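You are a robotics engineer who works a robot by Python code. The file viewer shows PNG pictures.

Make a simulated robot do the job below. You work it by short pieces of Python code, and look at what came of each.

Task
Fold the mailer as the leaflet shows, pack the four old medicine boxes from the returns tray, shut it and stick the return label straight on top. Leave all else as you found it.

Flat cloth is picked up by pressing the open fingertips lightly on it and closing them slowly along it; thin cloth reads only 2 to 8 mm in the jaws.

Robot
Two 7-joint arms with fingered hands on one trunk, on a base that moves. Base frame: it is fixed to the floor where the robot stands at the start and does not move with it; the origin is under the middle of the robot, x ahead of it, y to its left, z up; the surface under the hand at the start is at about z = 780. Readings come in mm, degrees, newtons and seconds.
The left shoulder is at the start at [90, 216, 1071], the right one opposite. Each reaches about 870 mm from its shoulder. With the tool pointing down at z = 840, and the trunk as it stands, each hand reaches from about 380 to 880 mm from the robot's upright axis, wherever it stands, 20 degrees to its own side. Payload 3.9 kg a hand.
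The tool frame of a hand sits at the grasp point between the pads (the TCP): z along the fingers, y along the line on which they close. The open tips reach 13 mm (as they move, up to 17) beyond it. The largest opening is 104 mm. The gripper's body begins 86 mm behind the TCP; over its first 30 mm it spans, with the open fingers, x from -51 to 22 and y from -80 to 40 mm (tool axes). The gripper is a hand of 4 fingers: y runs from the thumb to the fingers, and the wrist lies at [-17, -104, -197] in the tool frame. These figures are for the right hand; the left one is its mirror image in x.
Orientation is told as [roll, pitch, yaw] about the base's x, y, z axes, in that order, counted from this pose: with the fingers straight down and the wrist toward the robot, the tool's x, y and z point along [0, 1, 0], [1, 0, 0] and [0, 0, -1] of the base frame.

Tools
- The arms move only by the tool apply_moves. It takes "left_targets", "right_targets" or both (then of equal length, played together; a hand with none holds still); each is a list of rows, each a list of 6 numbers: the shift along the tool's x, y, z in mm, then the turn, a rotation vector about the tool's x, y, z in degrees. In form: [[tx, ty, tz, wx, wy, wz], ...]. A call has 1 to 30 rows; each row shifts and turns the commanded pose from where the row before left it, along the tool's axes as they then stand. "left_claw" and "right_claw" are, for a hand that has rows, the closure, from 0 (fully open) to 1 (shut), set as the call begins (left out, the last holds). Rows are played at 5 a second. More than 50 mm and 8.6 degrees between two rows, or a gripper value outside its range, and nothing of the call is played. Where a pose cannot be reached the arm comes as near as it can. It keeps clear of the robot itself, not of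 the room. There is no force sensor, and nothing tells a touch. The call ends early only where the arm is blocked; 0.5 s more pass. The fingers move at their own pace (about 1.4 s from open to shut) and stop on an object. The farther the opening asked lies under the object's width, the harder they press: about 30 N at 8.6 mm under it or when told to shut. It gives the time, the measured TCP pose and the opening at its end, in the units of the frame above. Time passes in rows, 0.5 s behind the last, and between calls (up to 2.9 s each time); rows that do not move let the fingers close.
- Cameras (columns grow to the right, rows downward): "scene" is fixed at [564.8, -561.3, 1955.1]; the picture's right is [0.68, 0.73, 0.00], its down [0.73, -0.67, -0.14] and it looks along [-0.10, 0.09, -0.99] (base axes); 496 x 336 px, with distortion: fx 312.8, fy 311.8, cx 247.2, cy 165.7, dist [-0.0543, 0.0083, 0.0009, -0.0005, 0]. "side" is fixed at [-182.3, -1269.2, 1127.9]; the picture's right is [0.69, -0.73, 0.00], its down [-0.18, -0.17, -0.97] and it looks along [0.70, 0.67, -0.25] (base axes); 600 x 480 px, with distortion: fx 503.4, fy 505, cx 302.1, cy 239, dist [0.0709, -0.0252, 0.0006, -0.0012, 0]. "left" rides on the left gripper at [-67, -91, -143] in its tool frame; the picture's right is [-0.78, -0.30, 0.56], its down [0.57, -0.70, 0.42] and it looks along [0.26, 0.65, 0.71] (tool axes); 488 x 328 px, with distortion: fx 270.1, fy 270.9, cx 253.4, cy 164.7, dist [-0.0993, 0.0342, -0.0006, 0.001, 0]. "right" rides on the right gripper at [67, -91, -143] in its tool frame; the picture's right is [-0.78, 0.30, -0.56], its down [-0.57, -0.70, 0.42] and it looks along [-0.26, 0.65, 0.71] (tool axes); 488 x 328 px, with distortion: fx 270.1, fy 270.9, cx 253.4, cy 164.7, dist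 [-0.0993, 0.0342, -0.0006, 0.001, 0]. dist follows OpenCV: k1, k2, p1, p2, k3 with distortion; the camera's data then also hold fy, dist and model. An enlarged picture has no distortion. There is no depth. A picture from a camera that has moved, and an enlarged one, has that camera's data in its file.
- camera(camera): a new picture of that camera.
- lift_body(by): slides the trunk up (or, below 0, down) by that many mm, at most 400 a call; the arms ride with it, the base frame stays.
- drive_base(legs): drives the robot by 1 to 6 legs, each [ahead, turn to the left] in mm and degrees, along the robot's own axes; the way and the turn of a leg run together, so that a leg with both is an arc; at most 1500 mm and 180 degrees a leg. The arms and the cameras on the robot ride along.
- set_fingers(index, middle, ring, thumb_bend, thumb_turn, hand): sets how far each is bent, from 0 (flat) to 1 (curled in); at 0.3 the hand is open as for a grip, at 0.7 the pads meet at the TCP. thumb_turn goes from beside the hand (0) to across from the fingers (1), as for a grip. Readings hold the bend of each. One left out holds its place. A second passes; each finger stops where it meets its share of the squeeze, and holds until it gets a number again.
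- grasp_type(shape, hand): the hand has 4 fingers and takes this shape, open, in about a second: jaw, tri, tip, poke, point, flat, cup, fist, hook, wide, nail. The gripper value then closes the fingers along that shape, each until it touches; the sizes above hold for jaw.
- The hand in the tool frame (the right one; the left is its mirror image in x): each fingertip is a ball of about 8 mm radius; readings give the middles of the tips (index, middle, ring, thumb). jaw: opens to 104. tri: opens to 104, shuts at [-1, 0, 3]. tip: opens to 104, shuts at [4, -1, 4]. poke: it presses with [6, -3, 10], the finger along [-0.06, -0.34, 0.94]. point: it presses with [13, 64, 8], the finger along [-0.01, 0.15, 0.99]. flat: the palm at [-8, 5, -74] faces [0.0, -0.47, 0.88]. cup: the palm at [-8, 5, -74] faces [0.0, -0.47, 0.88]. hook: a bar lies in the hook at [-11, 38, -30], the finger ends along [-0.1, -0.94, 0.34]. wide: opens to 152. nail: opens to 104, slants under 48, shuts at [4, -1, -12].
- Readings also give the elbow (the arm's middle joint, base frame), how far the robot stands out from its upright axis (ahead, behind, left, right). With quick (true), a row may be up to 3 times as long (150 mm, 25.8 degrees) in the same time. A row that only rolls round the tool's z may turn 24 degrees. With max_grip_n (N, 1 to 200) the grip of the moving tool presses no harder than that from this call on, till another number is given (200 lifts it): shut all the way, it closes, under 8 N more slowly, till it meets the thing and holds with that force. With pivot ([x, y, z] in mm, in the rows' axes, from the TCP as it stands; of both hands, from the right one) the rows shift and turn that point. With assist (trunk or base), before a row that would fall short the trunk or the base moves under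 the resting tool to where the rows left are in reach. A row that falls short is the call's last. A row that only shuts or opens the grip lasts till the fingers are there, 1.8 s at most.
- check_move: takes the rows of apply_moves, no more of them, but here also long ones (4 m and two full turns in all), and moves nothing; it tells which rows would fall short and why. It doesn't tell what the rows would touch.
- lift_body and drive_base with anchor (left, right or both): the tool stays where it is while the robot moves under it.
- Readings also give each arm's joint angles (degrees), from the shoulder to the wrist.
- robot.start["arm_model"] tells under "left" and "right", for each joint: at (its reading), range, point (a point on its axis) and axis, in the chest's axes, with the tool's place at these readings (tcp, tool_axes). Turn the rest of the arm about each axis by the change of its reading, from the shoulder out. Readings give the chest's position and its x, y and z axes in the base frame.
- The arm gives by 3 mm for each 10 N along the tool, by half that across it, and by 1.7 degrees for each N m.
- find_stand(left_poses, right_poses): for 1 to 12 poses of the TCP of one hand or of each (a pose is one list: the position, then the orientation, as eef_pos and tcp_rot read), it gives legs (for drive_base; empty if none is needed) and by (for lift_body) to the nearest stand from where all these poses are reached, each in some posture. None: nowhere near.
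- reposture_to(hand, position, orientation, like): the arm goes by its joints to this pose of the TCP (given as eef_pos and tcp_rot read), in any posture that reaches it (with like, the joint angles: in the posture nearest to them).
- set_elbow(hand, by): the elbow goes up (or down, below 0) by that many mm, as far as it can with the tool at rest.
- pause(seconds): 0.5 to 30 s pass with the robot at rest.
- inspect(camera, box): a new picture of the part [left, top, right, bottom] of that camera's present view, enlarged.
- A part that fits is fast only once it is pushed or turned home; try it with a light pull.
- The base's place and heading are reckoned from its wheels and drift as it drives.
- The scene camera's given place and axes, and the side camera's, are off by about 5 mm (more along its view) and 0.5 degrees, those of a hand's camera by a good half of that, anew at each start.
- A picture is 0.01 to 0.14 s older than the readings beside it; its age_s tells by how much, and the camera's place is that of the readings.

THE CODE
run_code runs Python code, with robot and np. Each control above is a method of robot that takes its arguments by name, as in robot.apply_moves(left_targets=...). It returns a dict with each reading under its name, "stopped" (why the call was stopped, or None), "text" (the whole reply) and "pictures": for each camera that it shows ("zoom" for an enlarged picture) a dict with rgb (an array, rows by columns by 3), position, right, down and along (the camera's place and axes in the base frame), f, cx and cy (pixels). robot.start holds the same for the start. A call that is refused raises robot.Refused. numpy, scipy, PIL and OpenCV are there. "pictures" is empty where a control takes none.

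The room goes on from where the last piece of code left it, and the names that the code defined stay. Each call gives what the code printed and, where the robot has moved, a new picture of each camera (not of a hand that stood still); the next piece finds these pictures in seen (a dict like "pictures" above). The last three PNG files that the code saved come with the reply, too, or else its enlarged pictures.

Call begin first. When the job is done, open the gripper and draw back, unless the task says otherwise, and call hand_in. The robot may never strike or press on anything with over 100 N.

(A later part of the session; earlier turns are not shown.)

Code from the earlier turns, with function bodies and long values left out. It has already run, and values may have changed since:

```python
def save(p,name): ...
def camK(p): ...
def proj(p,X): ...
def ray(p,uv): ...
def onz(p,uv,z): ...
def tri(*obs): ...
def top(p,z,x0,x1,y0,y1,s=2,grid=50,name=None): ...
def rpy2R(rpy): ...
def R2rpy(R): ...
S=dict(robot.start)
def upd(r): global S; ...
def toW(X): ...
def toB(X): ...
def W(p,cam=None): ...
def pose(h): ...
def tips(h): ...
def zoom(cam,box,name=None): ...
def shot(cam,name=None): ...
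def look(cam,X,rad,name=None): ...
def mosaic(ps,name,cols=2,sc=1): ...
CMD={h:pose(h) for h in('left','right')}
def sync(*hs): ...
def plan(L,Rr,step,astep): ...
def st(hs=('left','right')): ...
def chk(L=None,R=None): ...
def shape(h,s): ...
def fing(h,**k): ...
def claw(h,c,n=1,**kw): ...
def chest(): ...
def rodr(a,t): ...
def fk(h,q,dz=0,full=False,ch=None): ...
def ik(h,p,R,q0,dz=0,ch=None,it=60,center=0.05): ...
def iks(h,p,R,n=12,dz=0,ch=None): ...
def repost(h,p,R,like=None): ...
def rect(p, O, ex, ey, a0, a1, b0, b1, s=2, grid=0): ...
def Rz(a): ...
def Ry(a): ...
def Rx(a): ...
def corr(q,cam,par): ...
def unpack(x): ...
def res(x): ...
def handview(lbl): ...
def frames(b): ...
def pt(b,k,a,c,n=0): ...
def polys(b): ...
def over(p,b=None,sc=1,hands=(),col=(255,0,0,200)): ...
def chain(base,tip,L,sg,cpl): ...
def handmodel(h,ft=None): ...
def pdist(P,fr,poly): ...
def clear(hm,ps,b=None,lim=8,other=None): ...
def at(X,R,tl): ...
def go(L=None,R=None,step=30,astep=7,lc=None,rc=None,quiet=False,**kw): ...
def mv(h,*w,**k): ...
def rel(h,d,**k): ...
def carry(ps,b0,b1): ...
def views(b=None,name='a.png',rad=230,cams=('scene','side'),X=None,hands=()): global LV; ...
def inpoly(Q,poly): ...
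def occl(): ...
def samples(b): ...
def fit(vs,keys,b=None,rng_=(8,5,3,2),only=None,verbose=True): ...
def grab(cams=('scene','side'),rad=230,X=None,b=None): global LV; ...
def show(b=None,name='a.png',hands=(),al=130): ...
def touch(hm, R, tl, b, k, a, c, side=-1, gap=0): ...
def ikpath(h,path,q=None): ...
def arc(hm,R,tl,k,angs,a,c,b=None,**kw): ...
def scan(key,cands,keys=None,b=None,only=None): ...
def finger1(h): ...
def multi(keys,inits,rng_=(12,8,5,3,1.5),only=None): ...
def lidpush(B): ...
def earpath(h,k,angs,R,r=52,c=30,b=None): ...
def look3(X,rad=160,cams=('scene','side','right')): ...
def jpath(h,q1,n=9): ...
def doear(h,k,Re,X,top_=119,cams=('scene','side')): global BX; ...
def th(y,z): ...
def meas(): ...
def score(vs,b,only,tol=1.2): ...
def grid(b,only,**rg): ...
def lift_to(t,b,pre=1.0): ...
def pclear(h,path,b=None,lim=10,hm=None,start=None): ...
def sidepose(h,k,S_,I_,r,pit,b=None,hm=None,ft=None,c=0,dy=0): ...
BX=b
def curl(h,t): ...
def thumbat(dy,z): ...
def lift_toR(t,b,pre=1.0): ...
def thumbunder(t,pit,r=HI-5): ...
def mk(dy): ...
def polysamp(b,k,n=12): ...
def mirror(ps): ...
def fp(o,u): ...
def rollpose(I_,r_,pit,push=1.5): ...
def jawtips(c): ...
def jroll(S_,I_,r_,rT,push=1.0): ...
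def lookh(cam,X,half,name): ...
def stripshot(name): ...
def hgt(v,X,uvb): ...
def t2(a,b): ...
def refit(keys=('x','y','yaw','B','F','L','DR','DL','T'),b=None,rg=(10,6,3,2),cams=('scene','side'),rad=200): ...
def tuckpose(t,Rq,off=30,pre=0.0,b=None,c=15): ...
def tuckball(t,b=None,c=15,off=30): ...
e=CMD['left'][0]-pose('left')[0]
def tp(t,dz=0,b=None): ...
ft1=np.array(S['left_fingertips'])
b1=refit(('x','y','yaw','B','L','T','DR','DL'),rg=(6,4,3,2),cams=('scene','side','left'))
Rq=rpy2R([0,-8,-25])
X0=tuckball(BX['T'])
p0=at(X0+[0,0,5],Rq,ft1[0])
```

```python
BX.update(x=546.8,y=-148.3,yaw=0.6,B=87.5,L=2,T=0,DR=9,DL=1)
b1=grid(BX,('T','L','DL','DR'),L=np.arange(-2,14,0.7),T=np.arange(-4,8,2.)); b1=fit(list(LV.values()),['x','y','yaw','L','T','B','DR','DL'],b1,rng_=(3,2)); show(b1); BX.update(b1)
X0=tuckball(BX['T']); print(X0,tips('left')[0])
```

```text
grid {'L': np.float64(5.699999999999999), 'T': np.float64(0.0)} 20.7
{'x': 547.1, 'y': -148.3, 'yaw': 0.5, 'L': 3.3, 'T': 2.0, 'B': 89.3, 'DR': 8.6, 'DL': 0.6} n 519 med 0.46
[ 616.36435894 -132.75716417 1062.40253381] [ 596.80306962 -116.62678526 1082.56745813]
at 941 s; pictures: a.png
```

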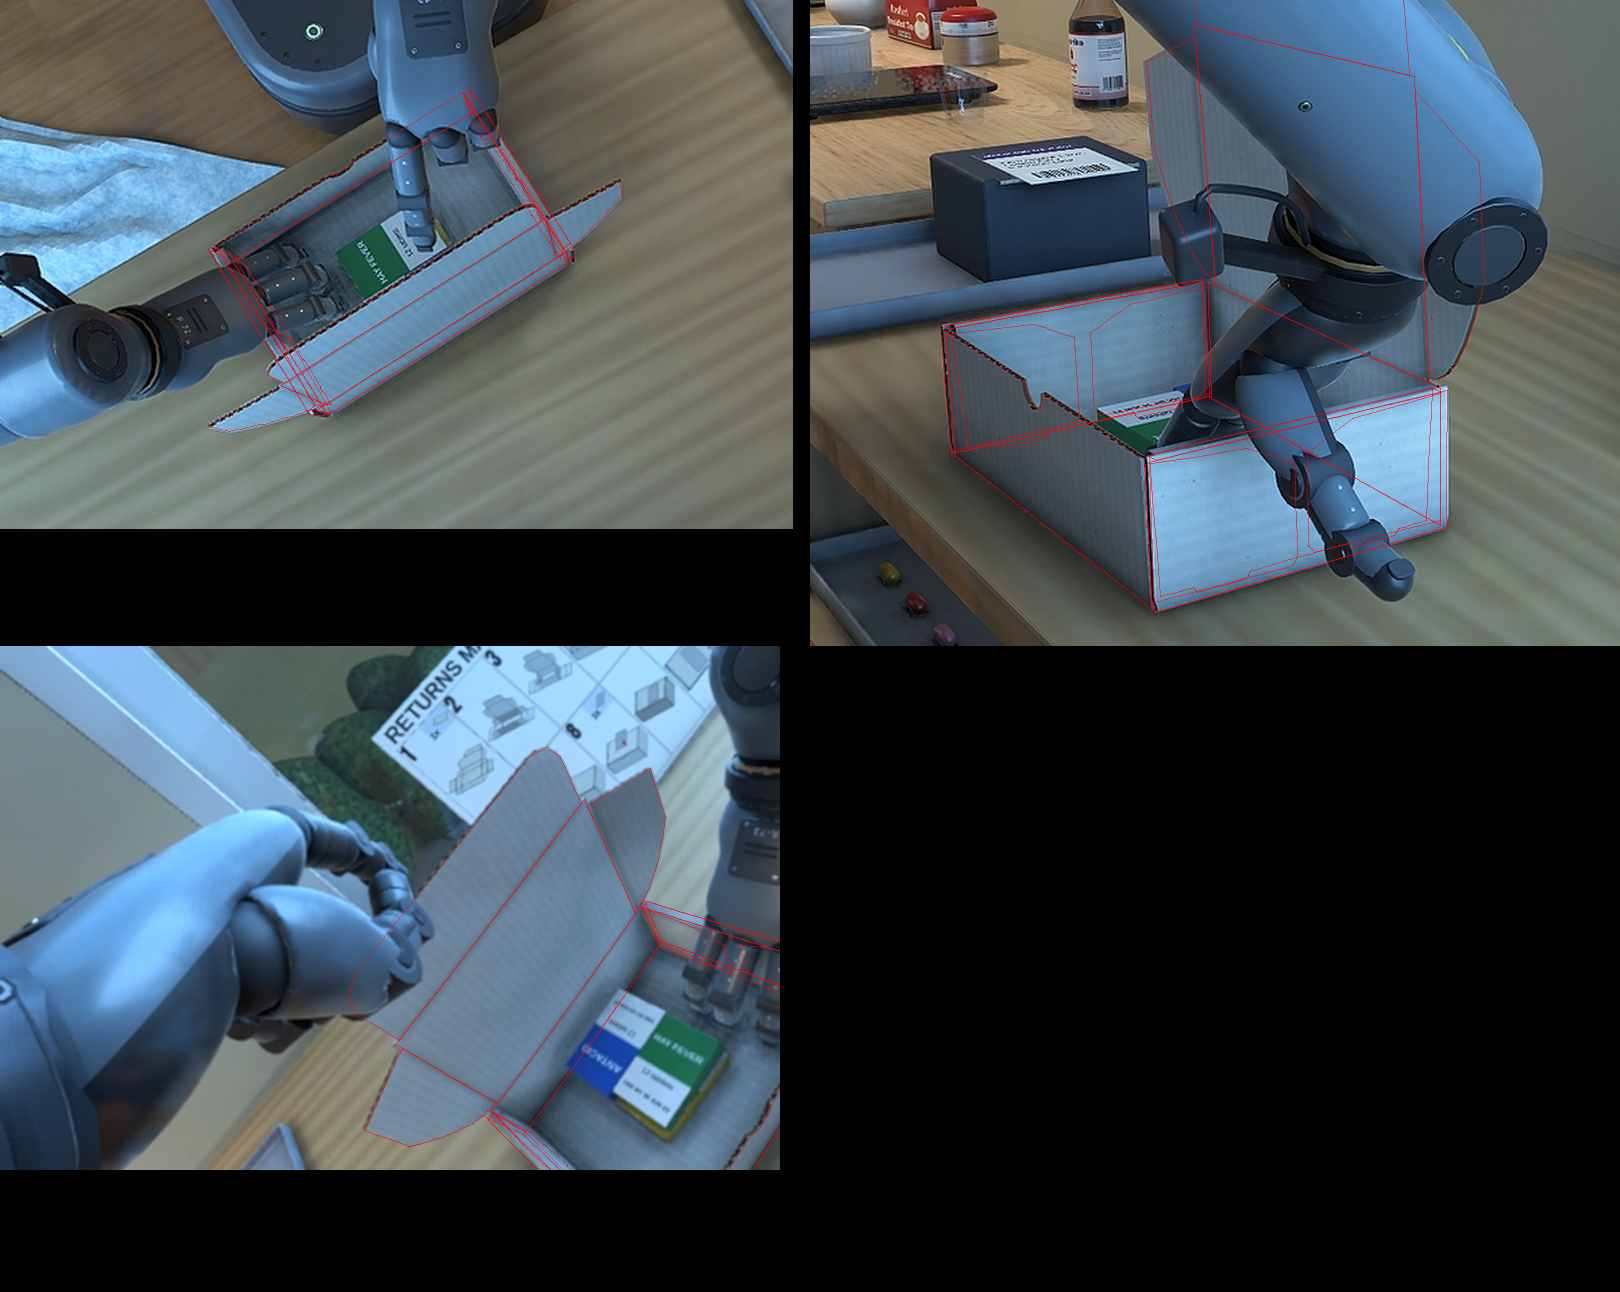

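```python
Rq=rpy2R([0,-4,-25])
X0=tuckball(BX['T'],off=20)
p0=at(X0+[0,0,5],Rq,ft1[0])
mv('left',(p0[0]+[0,0,15],Rq),p0,step=10); ft1=np.array(S['left_fingertips']); e=CMD['left'][0]-pose('left')[0]; print(tips('left')[0],X0)
def tp(t,dz=0,b=None): p_=at(tuckball(t,b,off=20)+[0,0,dz],Rq,ft1[0]); return (p_[0]+e,Rq)
mv('left',tp(2,0),step=4); print(tips('left')[0])
mv('left',tp(8,-2),tp(14,-2.5),tp(20,-2.5),tp(28,-2.5),tp(36,-2),step=5); print(tips('left')[0],tuckball(36,off=20),S['left_fingertips'][0])
def lidfit(Lr=np.arange(-10,30,2.),Tr=np.arange(-4,120,3.),cams=('scene','side','left')):
    grab(cams=cams,rad=150,X=pt(BX,'base',40,0,160))
    b1=grid(BX,('T','L','DL','DR'),L=Lr,T=Tr); b1=fit(list(LV.values()),['L','T','B'],b1,rng_=(4,3,2)); show(b1); return b1
b1=lidfit(Tr=np.arange(-4,60,3.))
```

```text
left p [ 563.3  -95.  1062.7] rpy [ -0.  -4. -25.] err [-0.7  0.3 -1.2] [-0.3 -0.3 -0.1] w 0.0 bend [0.29, 1.0, 1.0, 1.0, 0.87] q [ 64  27 -55 107  38 -84  55]
[ 614.30218655 -132.51117858 1067.20188435] [ 615.10052008 -132.75716417 1062.99187155]
left p [ 565.5  -95.5 1058.8] rpy [ -0.  -4. -25.] err [ 0.8  0.2 -1.4] [-0.3 -0.3 -0.1] w 0.0 bend [0.29, 1.0, 1.0, 1.0, 0.87] q [ 64  27 -55 107  38 -83  55]
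[ 616.53945957 -132.97443815 1063.30188435]
left p [ 530.   -96.4 1045. ] rpy [ -0.  -5. -25.] err [-0.7 -0.4 -0.7] [-0.3 -0.5 -0. ] w 96.1 bend [0.3, 1.0, 1.0, 1.0, 0.87] q [ 61  28 -57 114  34 -86  59]
[ 580.79838174 -133.43771977 1050.69112791] [ 581.06496562 -133.04650959 1050.49027043] [-12.1, 62.0, -0.7]
grid {'L': np.float64(14.0), 'T': np.float64(-1.0)} 20.8
{'L': 12.0, 'T': 1.6, 'B': 90.2} n 470 med 0.46
at 946 s; pictures: scene, left, side, a.png
```

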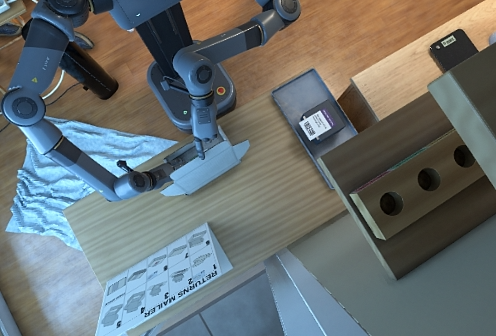

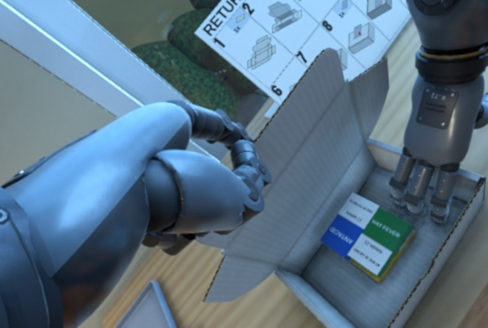

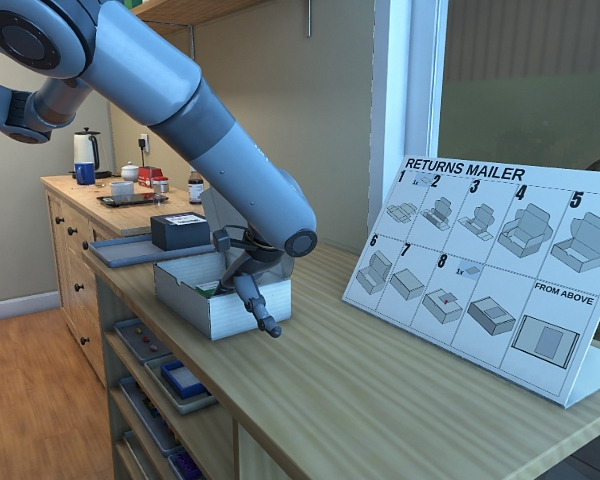

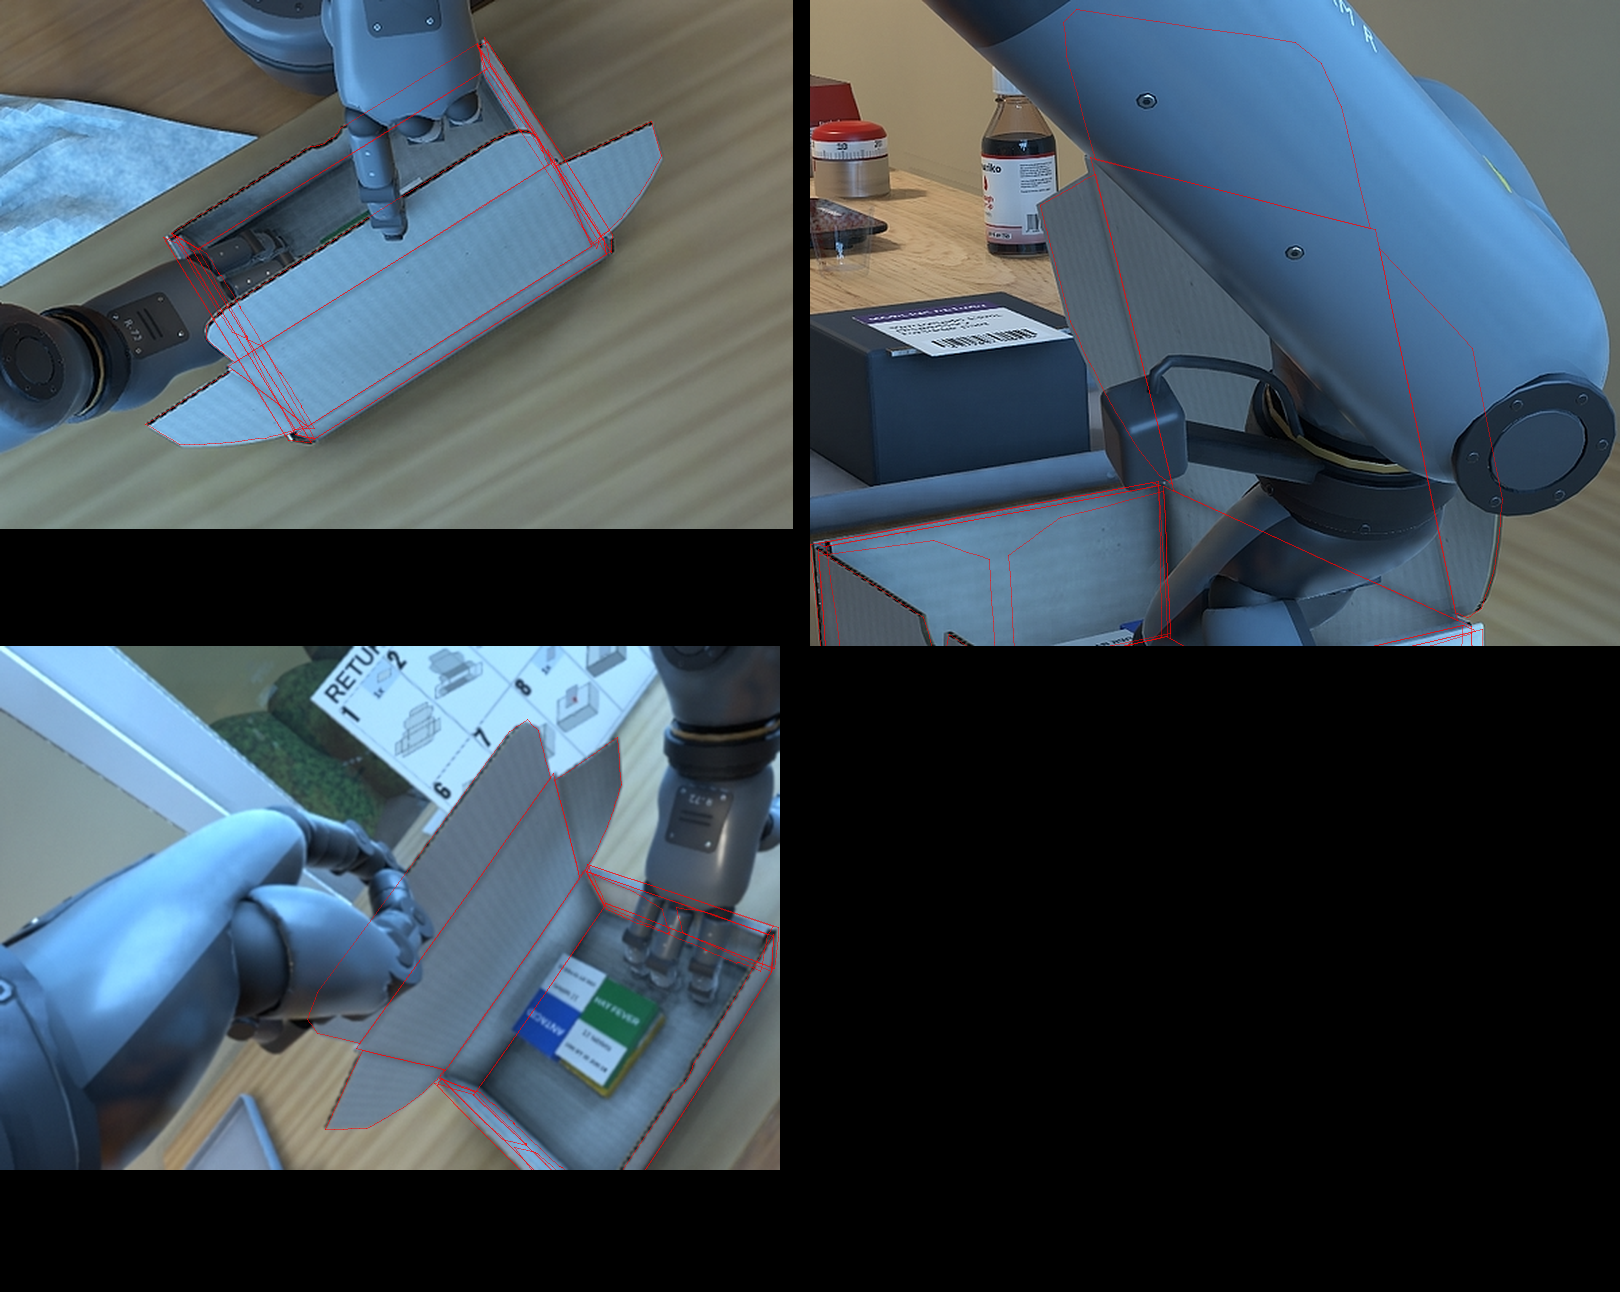

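```python
mv('left',tp(20,0),tp(2,2),tp(0,30),step=8)
rel('left',[-20,0,25],step=15,quiet=True)
shape('left','tri'); claw('left',0.65,n=3); print(S['left_fingertips']); sync('left')
b1=lidfit(Lr=np.arange(-2,14,0.7),Tr=np.arange(-4,8,2.)); BX.update(b1)
RT=45
def pinchpose(t,pit,b=None,c=15,r=RT):
    b=dict(b or BX,T=t); R_=rpy2R([0,pit,BX['yaw']])
    return at(pt(b,'T',r,c,0),R_,[0,0,3.5]),b
seq=[(2,-12),(10,-28),(20,-38),(30,-45),(45,-54),(60,-62),(75,-69),(90,-75),(100,-78)]
PP=[pinchpose(*s_) for s_ in seq]
hmS=handmodel('left',[[-7,9.5,4],[11,9.5,4],[29.4,-7.5,-53.9],[0,-9.5,3]])
for x in PP: print(np.round(x[0][0]),clear(hmS,x[0],x[1],other=(handmodel('right'),pose('right'))))
print(chk(L=[(PP[0][0][0]+[0,0,40],PP[0][0][1])]+[x[0] for x in PP]))
```

```text
left p [ 565.5  -96.1 1088.5] rpy [ -0.  -4. -25.] err [-1.3 -0.4 -1.8] [-0.2 -0.2 -0.2] w 96.1 bend [0.3, 1.0, 1.0, 1.0, 0.87] q [ 67  27 -53 107  40 -86  55]
[[-9.2, 25.9, 3.1], [11.4, 25.7, 4.3], [29.8, -7.1, -54.0], [0.1, -26.2, 3.6]]
grid {'L': np.float64(5.0), 'T': np.float64(-2.0)} 20.2
{'L': 3.1, 'T': 1.3, 'B': 90.0} n 468 med 0.39
[ 609. -133. 1042.] {'T': ('thT', -1.0)}
[ 602. -133. 1040.] {'T': ('thT', -1.2)}
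[ 594. -133. 1038.] {'T': ('thT', -1.2)}
[ 587. -133. 1034.] {'T': ('thT', -1.1)}
[ 577. -133. 1026.] {'T': ('thT', -1.0)}
[ 570. -133. 1016.] {'T': ('thT', -1.0)}
[ 566. -133. 1004.] {'T': ('thT', -1.2)}
[ 565. -133.  992.] {'T': ('thT', -1.6)}
[ 566. -133.  984.] {'T': ('thT', -2.1)}
every row is in reach
left fingertips at the last pose, as now bent (base frame): [[375.0, -575.0, 1009.0], [379.0, -556.0, 1010.0], [320.0, -525.0, 989.0], [365.0, -564.0, 958.0]]
at 953 s; pictures: scene, left, side, a.png
```

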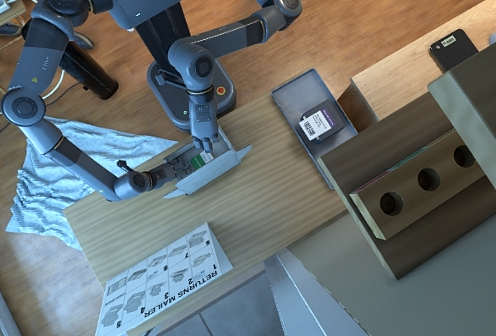

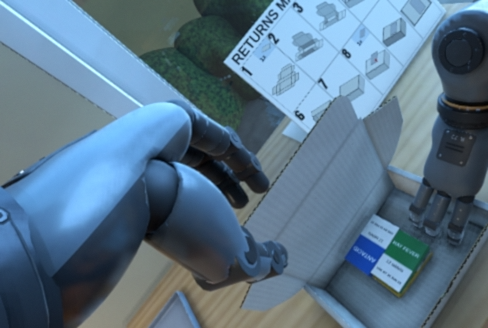

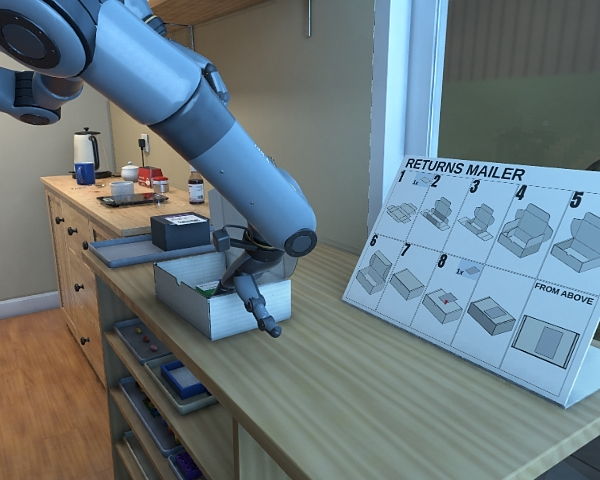

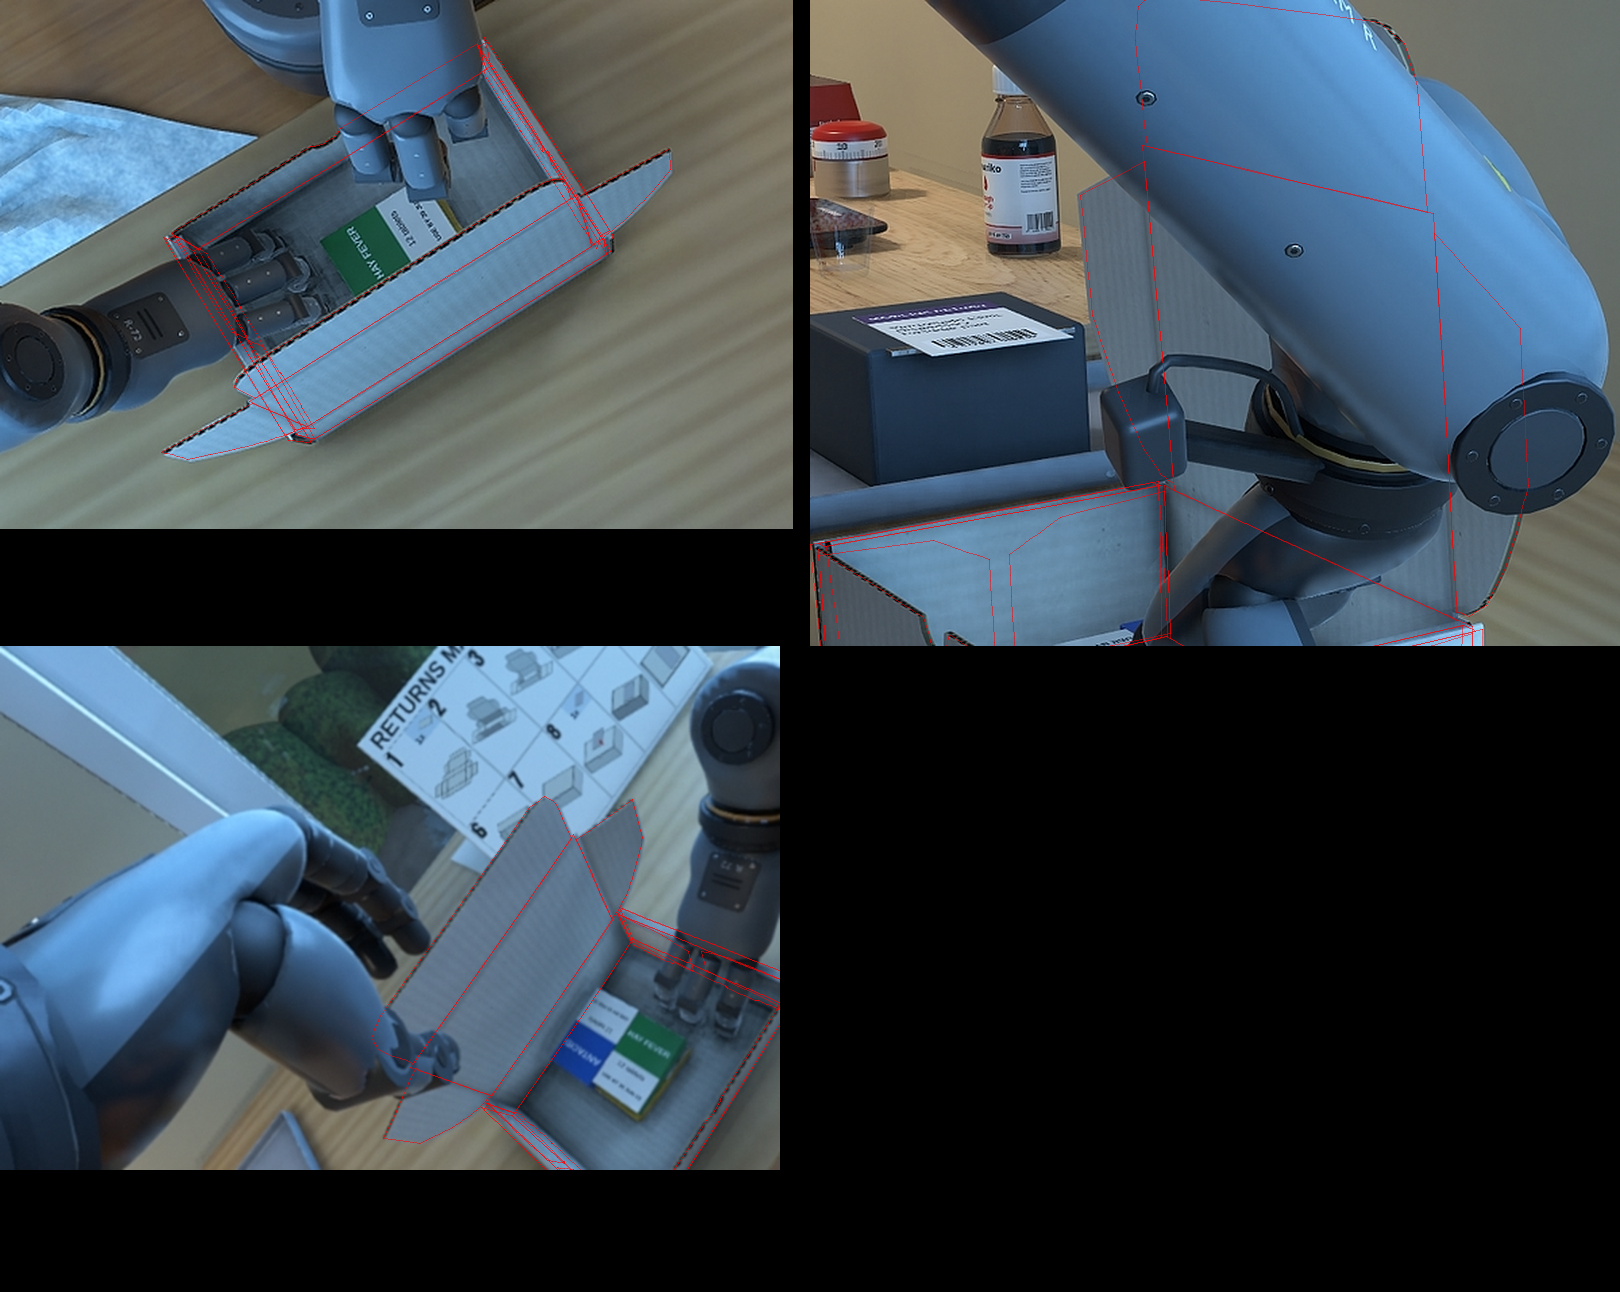

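```python
p0=pinchpose(1.3,-8)[0]
mv('left',(p0[0]+[0,0,55],p0[1]),step=15); sync('left'); mv('left',(p0[0]+[0,0,25],p0[1]),p0,step=8); e=CMD['left'][0]-pose('left')[0]
claw('left',1.0,n=5,max_grip_n=25); print(S['left_gripper_width'],S['left_fingertips'])
mv('left',*[(x[0][0]+e,x[0][1]) for x in PP[1:4]],step=5,astep=4); print(S['left_fingertips'])
b1=lidfit(Tr=np.arange(-4,60,3.))
```

```text
left p [ 609.4 -131.7 1096.2] rpy [ 0. -8.  1.] err [-0.3  1.  -0.6] [0.2 0.1 0.2] w 35.3 bend [0.56, 0.56, 0.95, 0.57, 1.0] q [ 76  13 -59  87  30 -95  76]
left p [ 610.8 -132.3 1043.7] rpy [ 0. -8.  0.] err [1.1 0.5 1.9] [ 0.1  0.  -0.4] w 35.3 bend [0.56, 0.56, 0.95, 0.57, 1.0] q [ 72  14 -63  87  27 -90  78]
0.1 [[-7.1, 6.1, 4.2], [10.7, 5.8, 4.4], [30.3, -5.6, -63.8], [0.0, -6.9, 2.4]]
left p [ 584.1 -133.3 1037.1] rpy [ -0. -45.   0.] err [-1.3  0.2  5.3] [-0.1 -0.3 -0.1] w 0.1 bend [0.7, 0.7, 1.0, 0.72, 1.0] q [ 67  17 -85  96 -15 -92 100]
[[-6.5, 6.6, 3.9], [11.1, 6.9, 5.3], [29.9, -3.6, -64.2], [-0.3, -6.5, 1.2]]
grid {'L': np.float64(6.0), 'T': np.float64(14.0)} 20.5
{'L': 6.4, 'T': 14.4, 'B': 89.8} n 289 med 0.32
at 961 s; pictures: scene, left, side, a.png
```

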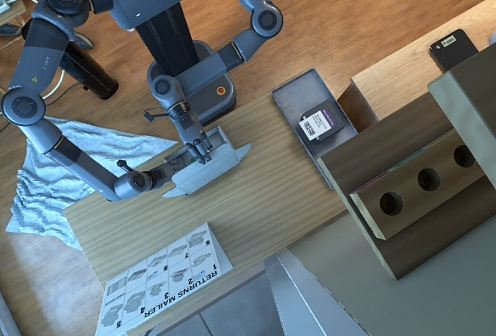

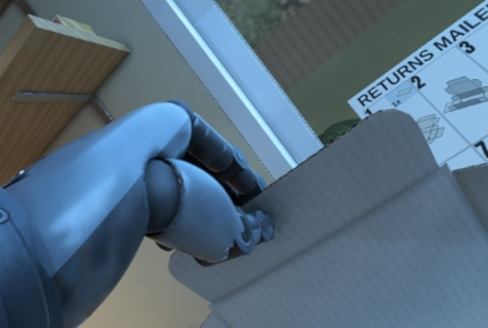

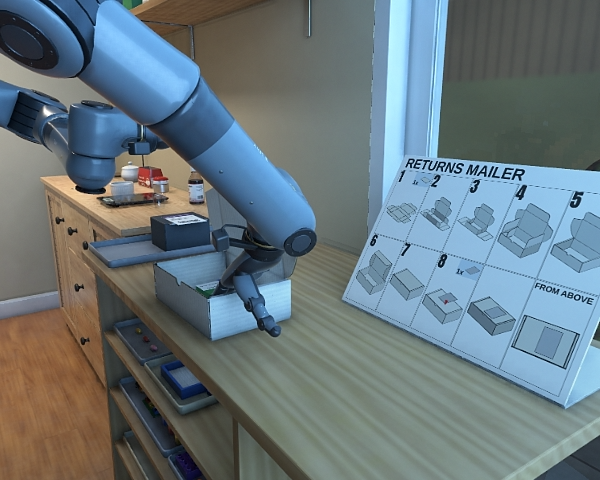

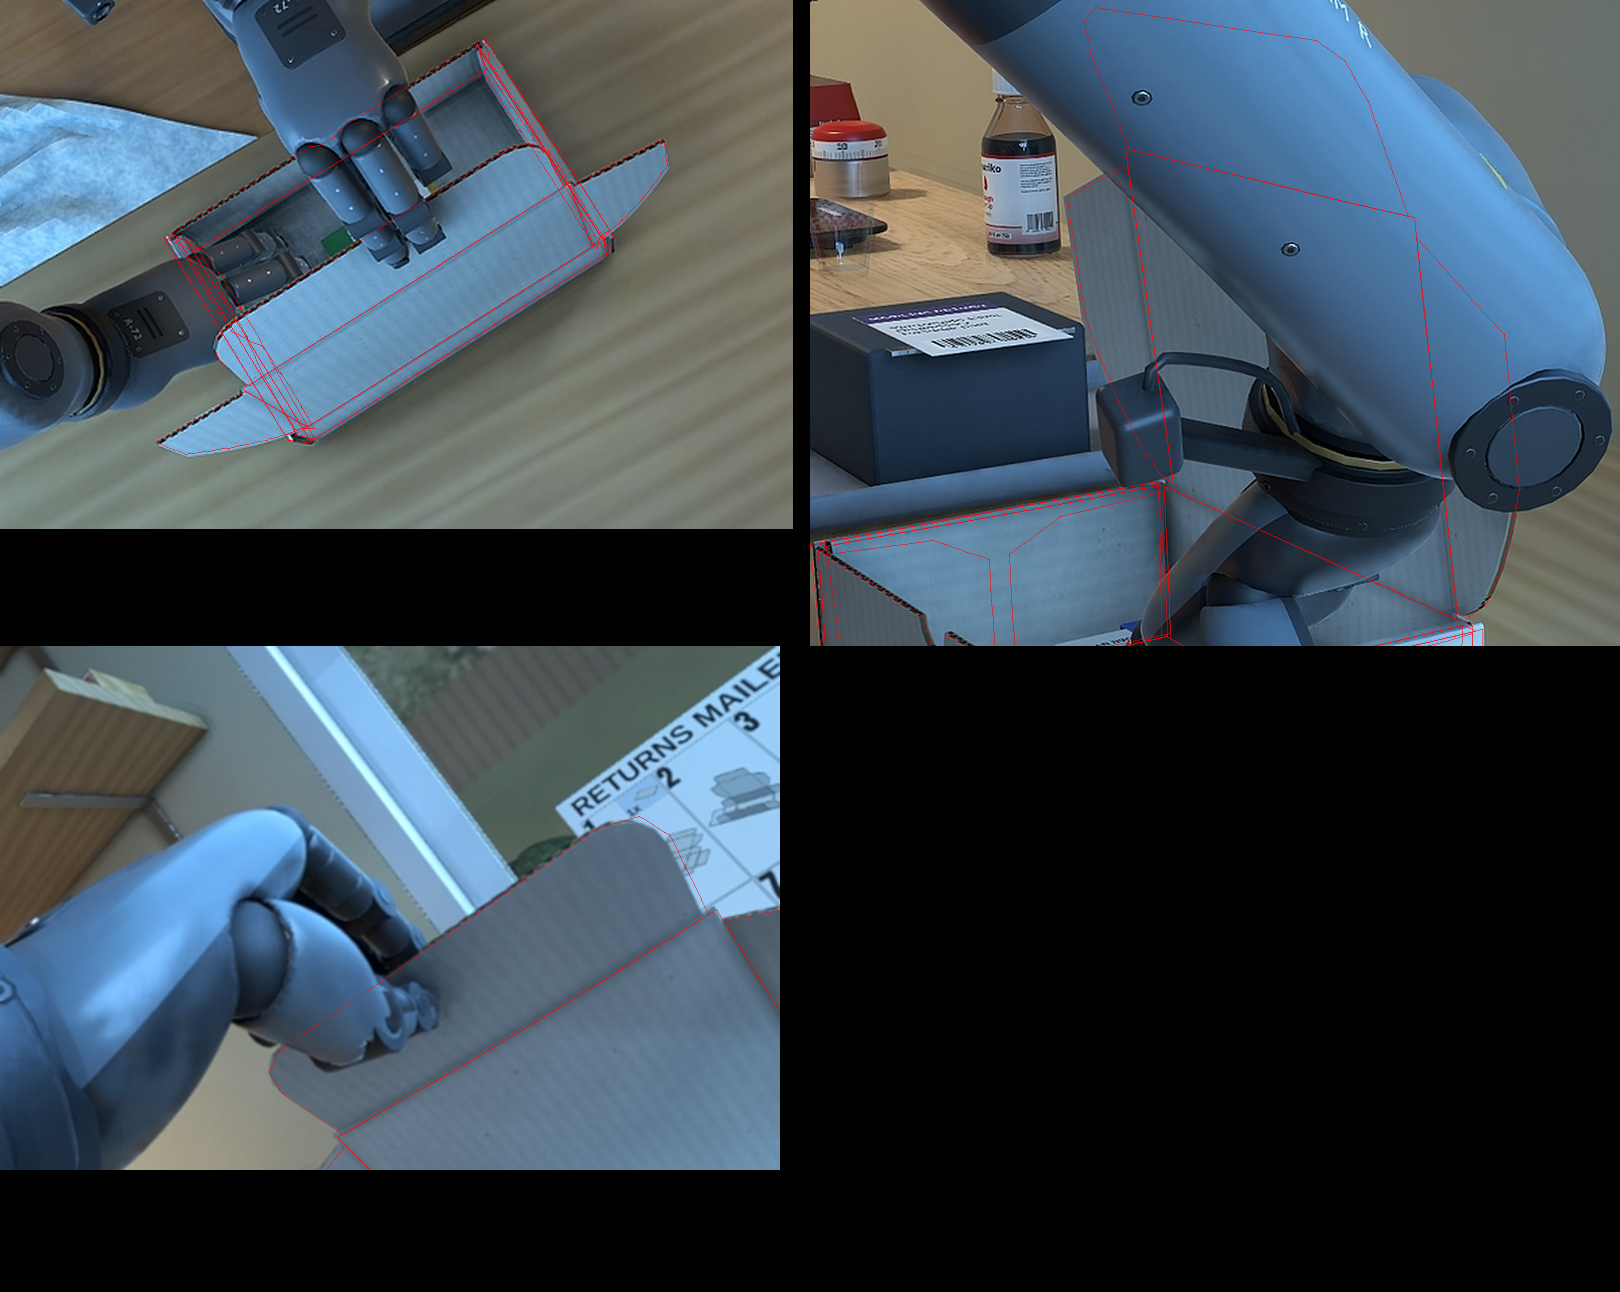

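```python
mv('left',*[(x[0][0]+e,x[0][1]) for x in PP[4:6]],step=4,astep=3); print(S['left_fingertips'])
b1=lidfit(Tr=np.arange(10,90,3.))
```

```text
left p [ 567.8 -133.  1020.6] rpy [ -1. -63.   1.] err [-1.5  0.7  7. ] [-0.2 -0.6 -0. ] w 0.1 bend [0.7, 0.7, 1.0, 0.71, 1.0] q [ 66  14 -96  89 -32 -97 111]
[[-6.5, 6.6, 3.9], [11.7, 6.9, 5.1], [29.9, -3.6, -64.2], [-0.3, -6.5, 1.2]]
grid {'L': np.float64(4.0), 'T': np.float64(49.0)} 17.6
{'L': 6.5, 'T': 46.9, 'B': 88.9} n 341 med 0.34
at 963 s; pictures: scene, left, side, a.png
```

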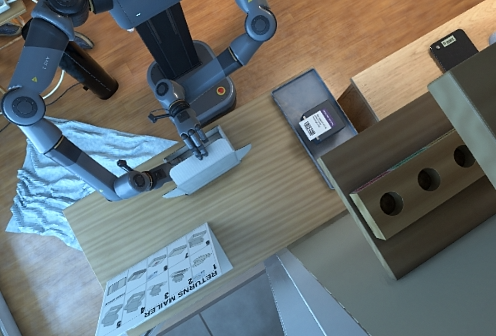

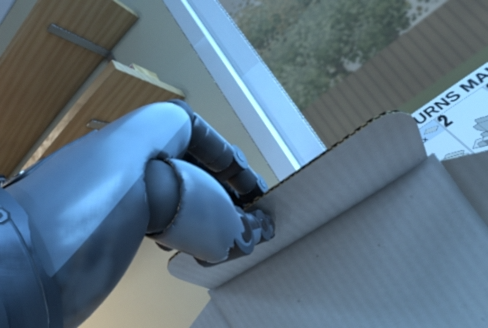

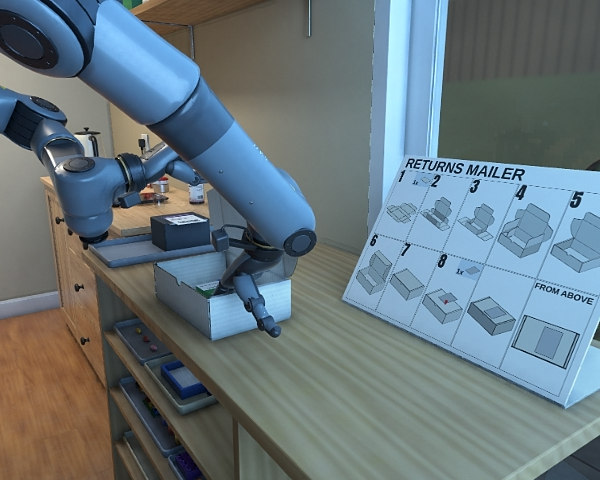

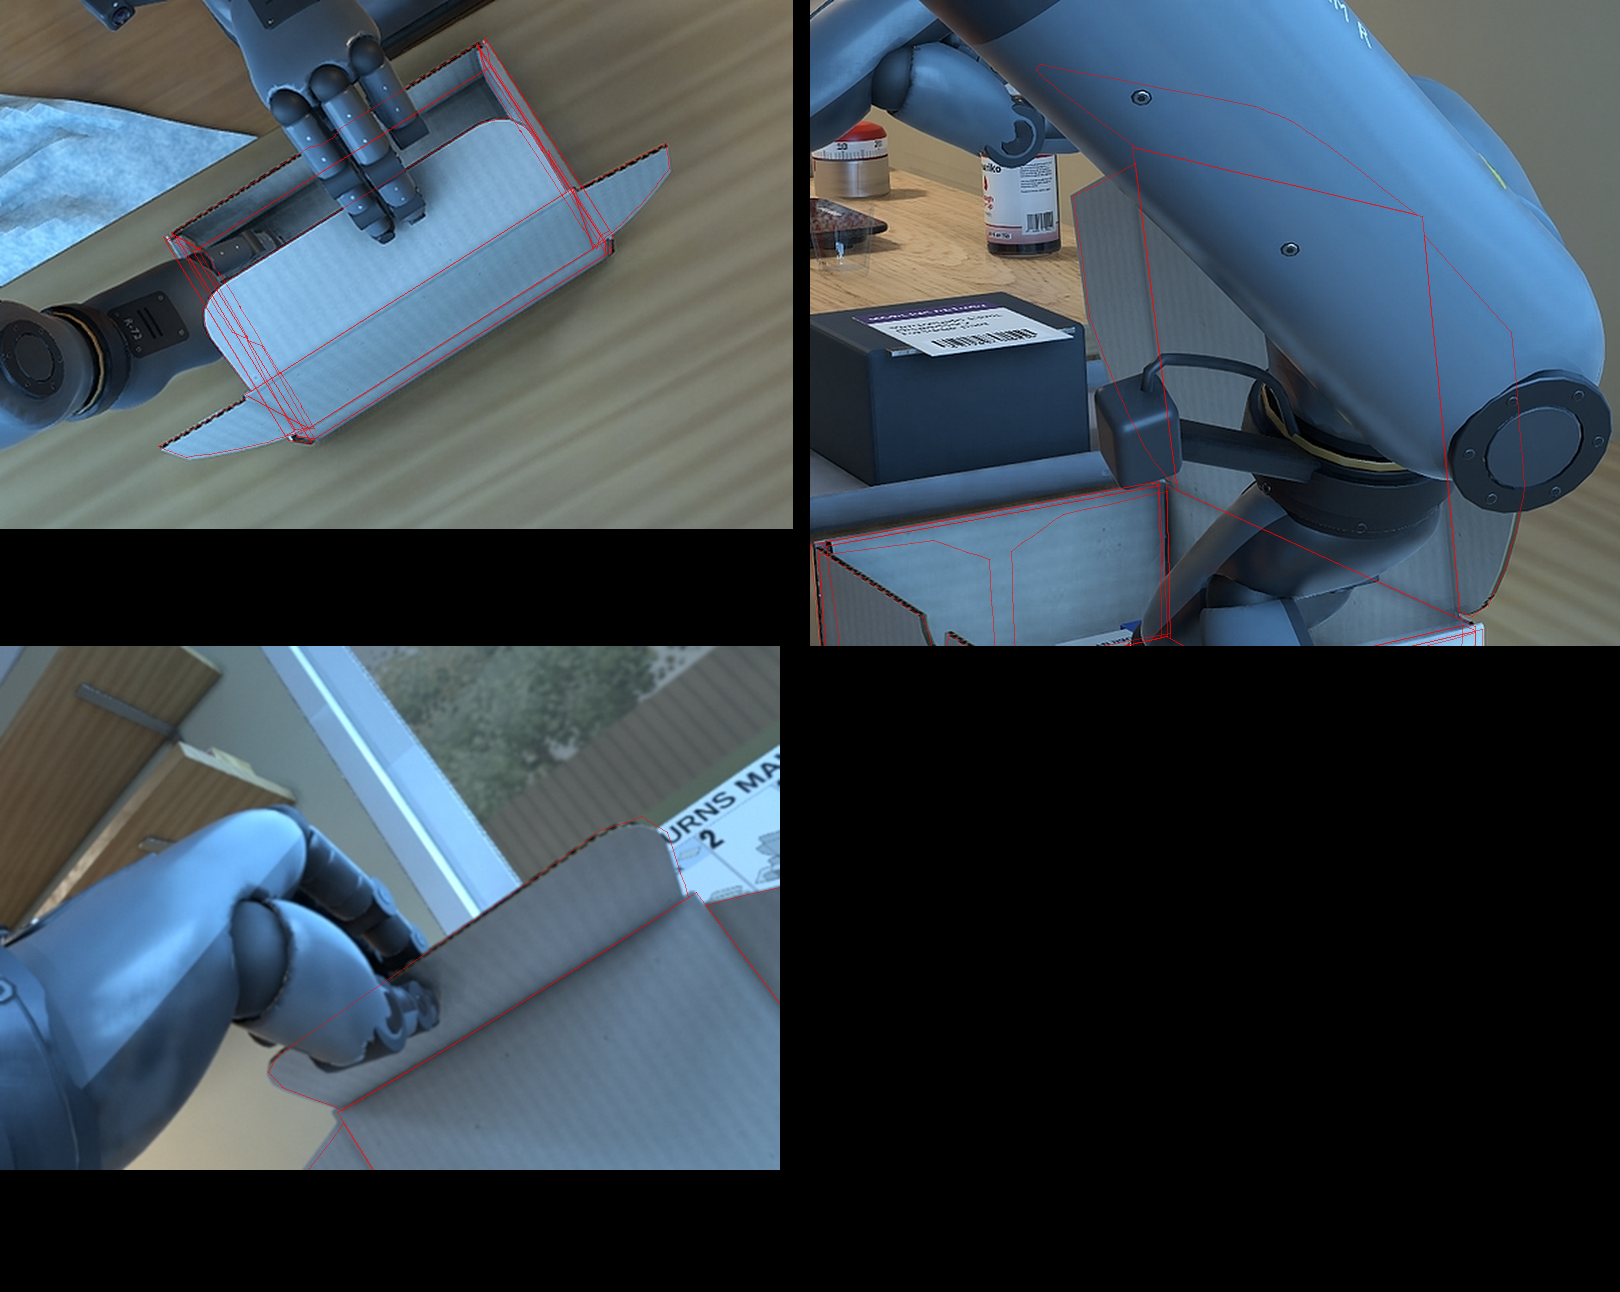

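```python
PP2=[pinchpose(*s_) for s_ in [(75,-68),(90,-72),(100,-74),(108,-75)]]
print(chk(L=[x[0] for x in PP2]))
mv('left',*[(x[0][0]+e,x[0][1]) for x in PP2],step=4,astep=3); print(S['left_fingertips'])
b1=lidfit(Tr=np.arange(60,120,3.))
```

```text
every row is in reach
left fingertips at the last pose, as now bent (base frame): [[374.0, -574.0, 985.0], [377.0, -557.0, 985.0], [314.0, -525.0, 992.0], [370.0, -567.0, 973.0]]
left p [ 565.2 -133.8  988. ] rpy [  0. -77.   1.] err [-1.9 -0.2 11.7] [ 0.  -2.3  0. ] w 0.1 bend [0.7, 0.7, 1.0, 0.7, 1.0] q [  64    8 -104   72  -43 -101  122]
[[-7.2, 6.8, 3.8], [11.7, 6.9, 5.1], [29.9, -3.6, -64.2], [-0.3, -7.9, 3.1]]
grid {'L': np.float64(2.0), 'T': np.float64(96.0)} 19.6
{'L': 3.1, 'T': 95.6, 'B': 89.2} n 345 med 0.36
at 966 s; pictures: scene, left, side, a.png
```

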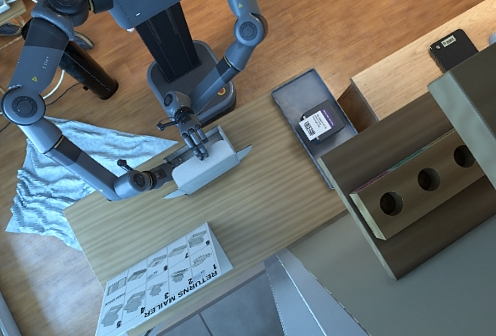

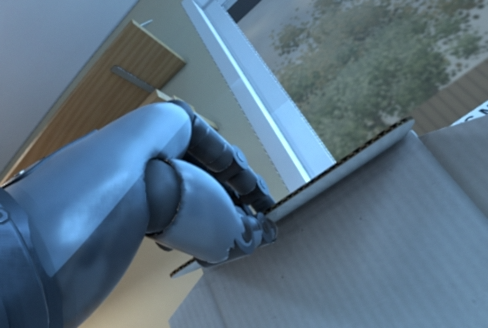

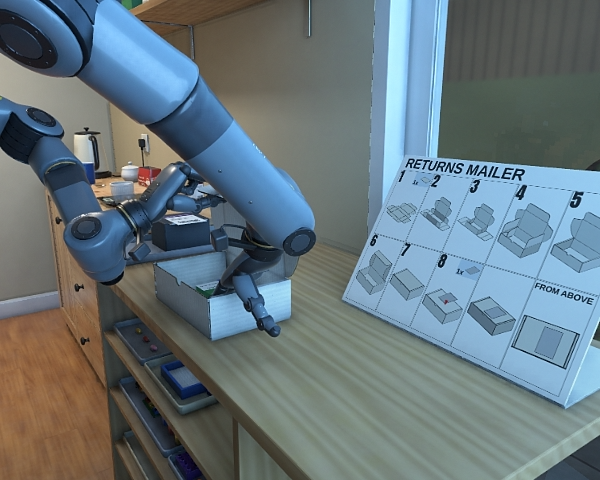

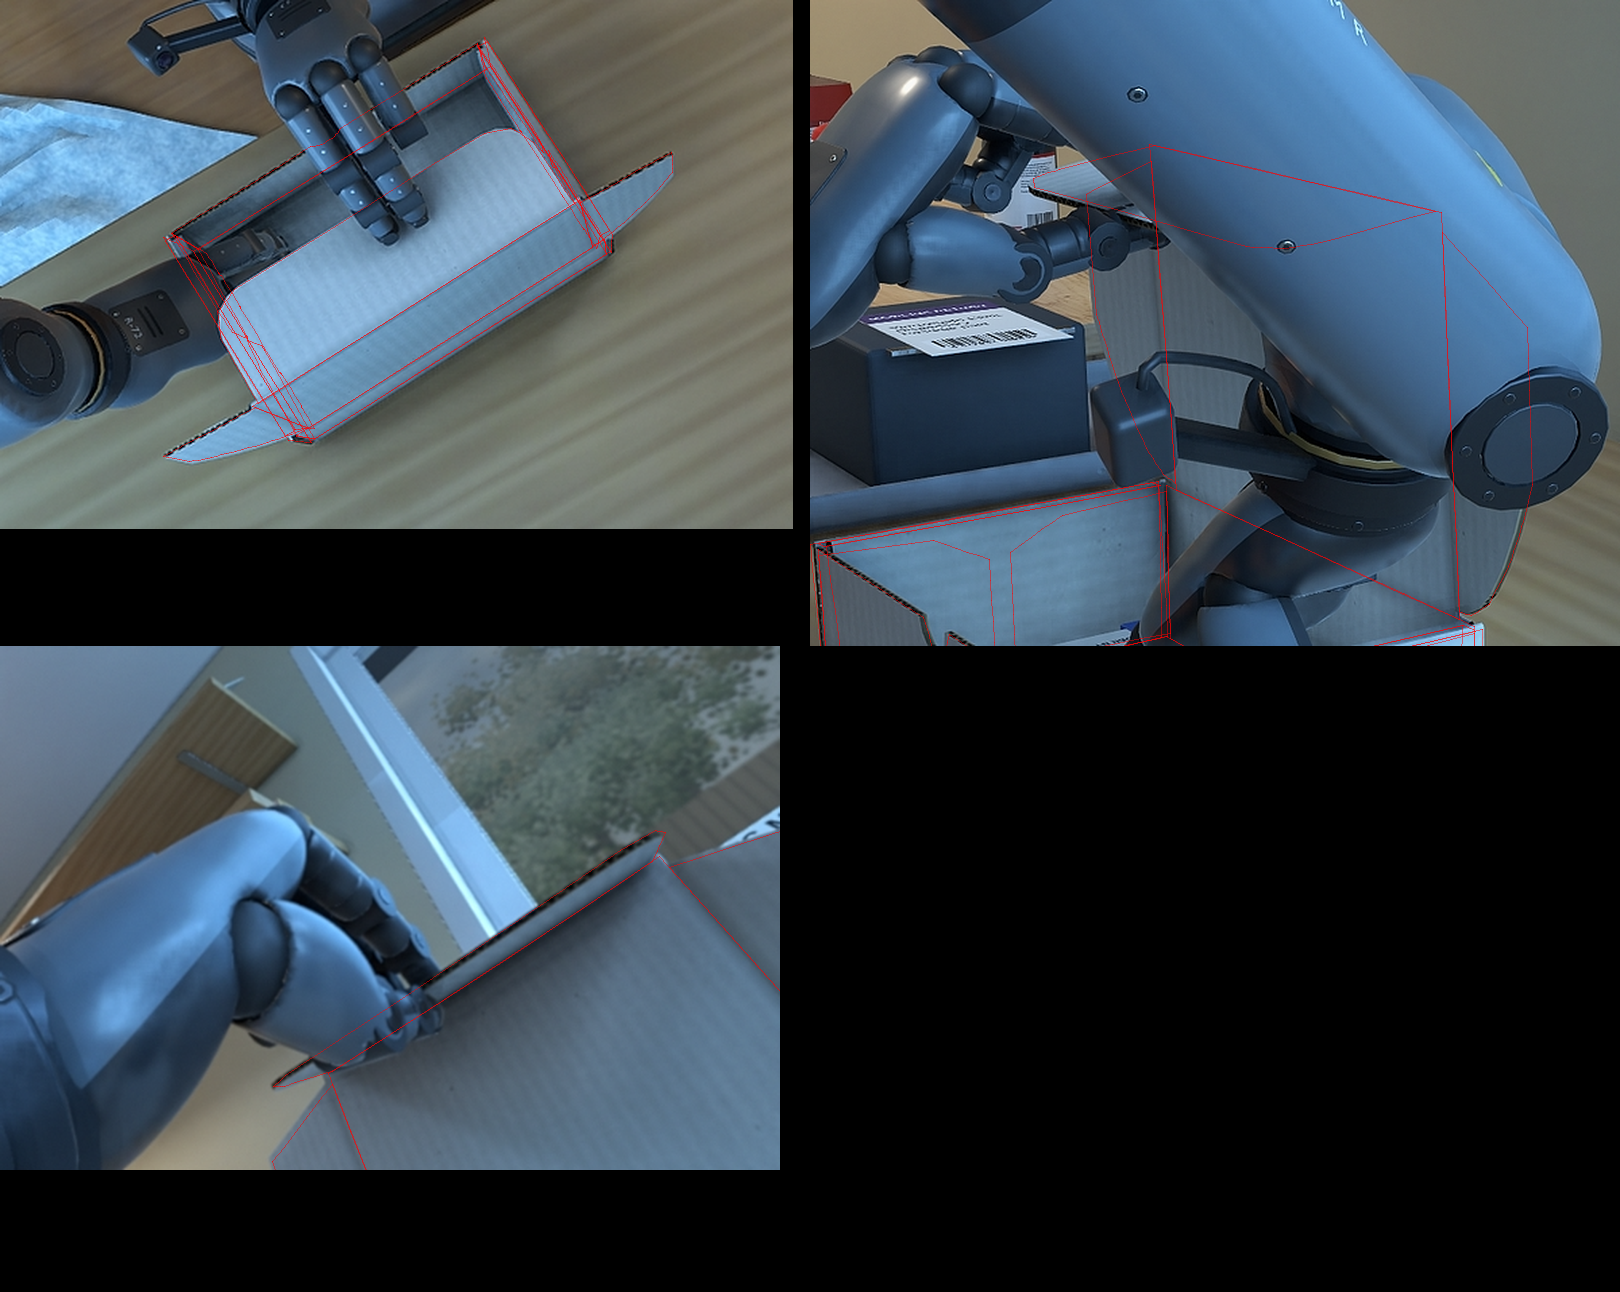

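```python
x=pinchpose(113,-76)[0]; mv('left',(x[0]+e,x[1]),step=4,astep=3)
b1=fit(grab(cams=('side','left'),rad=150,X=pt(BX,'base',40,0,160)),['L','T'],dict(b1,T=100),rng_=(4,3,2))
mv('left',*[(x[0][0]+e,x[0][1]) for x in [pinchpose(*s_) for s_ in [(95,-74),(80,-70),(66,-66)]]],step=6,astep=4)
claw('left',0.7,n=3,max_grip_n=200)
c_=CMD['left']; mv('left',(c_[0]-c_[1][:,2]*45,c_[1]),step=10); sync('left')
mv('left',(np.array([500,-60,1060.]),rpy2R([0,-30,-25])),step=20)
b1=lidfit(Lr=np.arange(-6,14,1.),Tr=np.arange(40,90,3.)); BX.update(b1)
```

```text
left p [ 566.9 -133.7  985.1] rpy [ -0. -78.   1.] err [-1.7 -0.  12.4] [-0.  -2.5  0.2] w 0.1 bend [0.7, 0.7, 1.0, 0.7, 1.0] q [  63    7 -105   70  -44 -102  123]
{'L': 5.6, 'T': 98.2} n 85 med 0.5
left p [ 567.4 -133.6 1010.7] rpy [  0. -66.  -0.] err [0.2 0.1 1.6] [ 0.2  0.  -0.2] w 0.1 bend [0.7, 0.7, 1.0, 0.71, 1.0] q [ 66  13 -98  86 -35 -98 113]
left p [ 528.2 -134.1 1027.8] rpy [  0. -66.   0.] err [ 2.1 -0.1  0.4] [ 0.1  0.  -0.3] w 30.9 bend [0.58, 0.58, 0.95, 0.58, 1.0] q [  66   14  -98   93  -36 -104  109]
left p [ 499.3  -60.8 1063.1] rpy [  0. -30. -25.] err [-0.7 -0.8  3.1] [ 0.2 -0.1  0.2] w 30.9 bend [0.58, 0.58, 0.95, 0.58, 1.0] q [ 70  52 -83 134   4 -70  92]
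grid {'L': np.float64(2.0), 'T': np.float64(67.0)} 20.3
{'L': 3.4, 'T': 66.0, 'B': 88.8} n 473 med 0.31
at 973 s; pictures: scene, left, side, a.png
```

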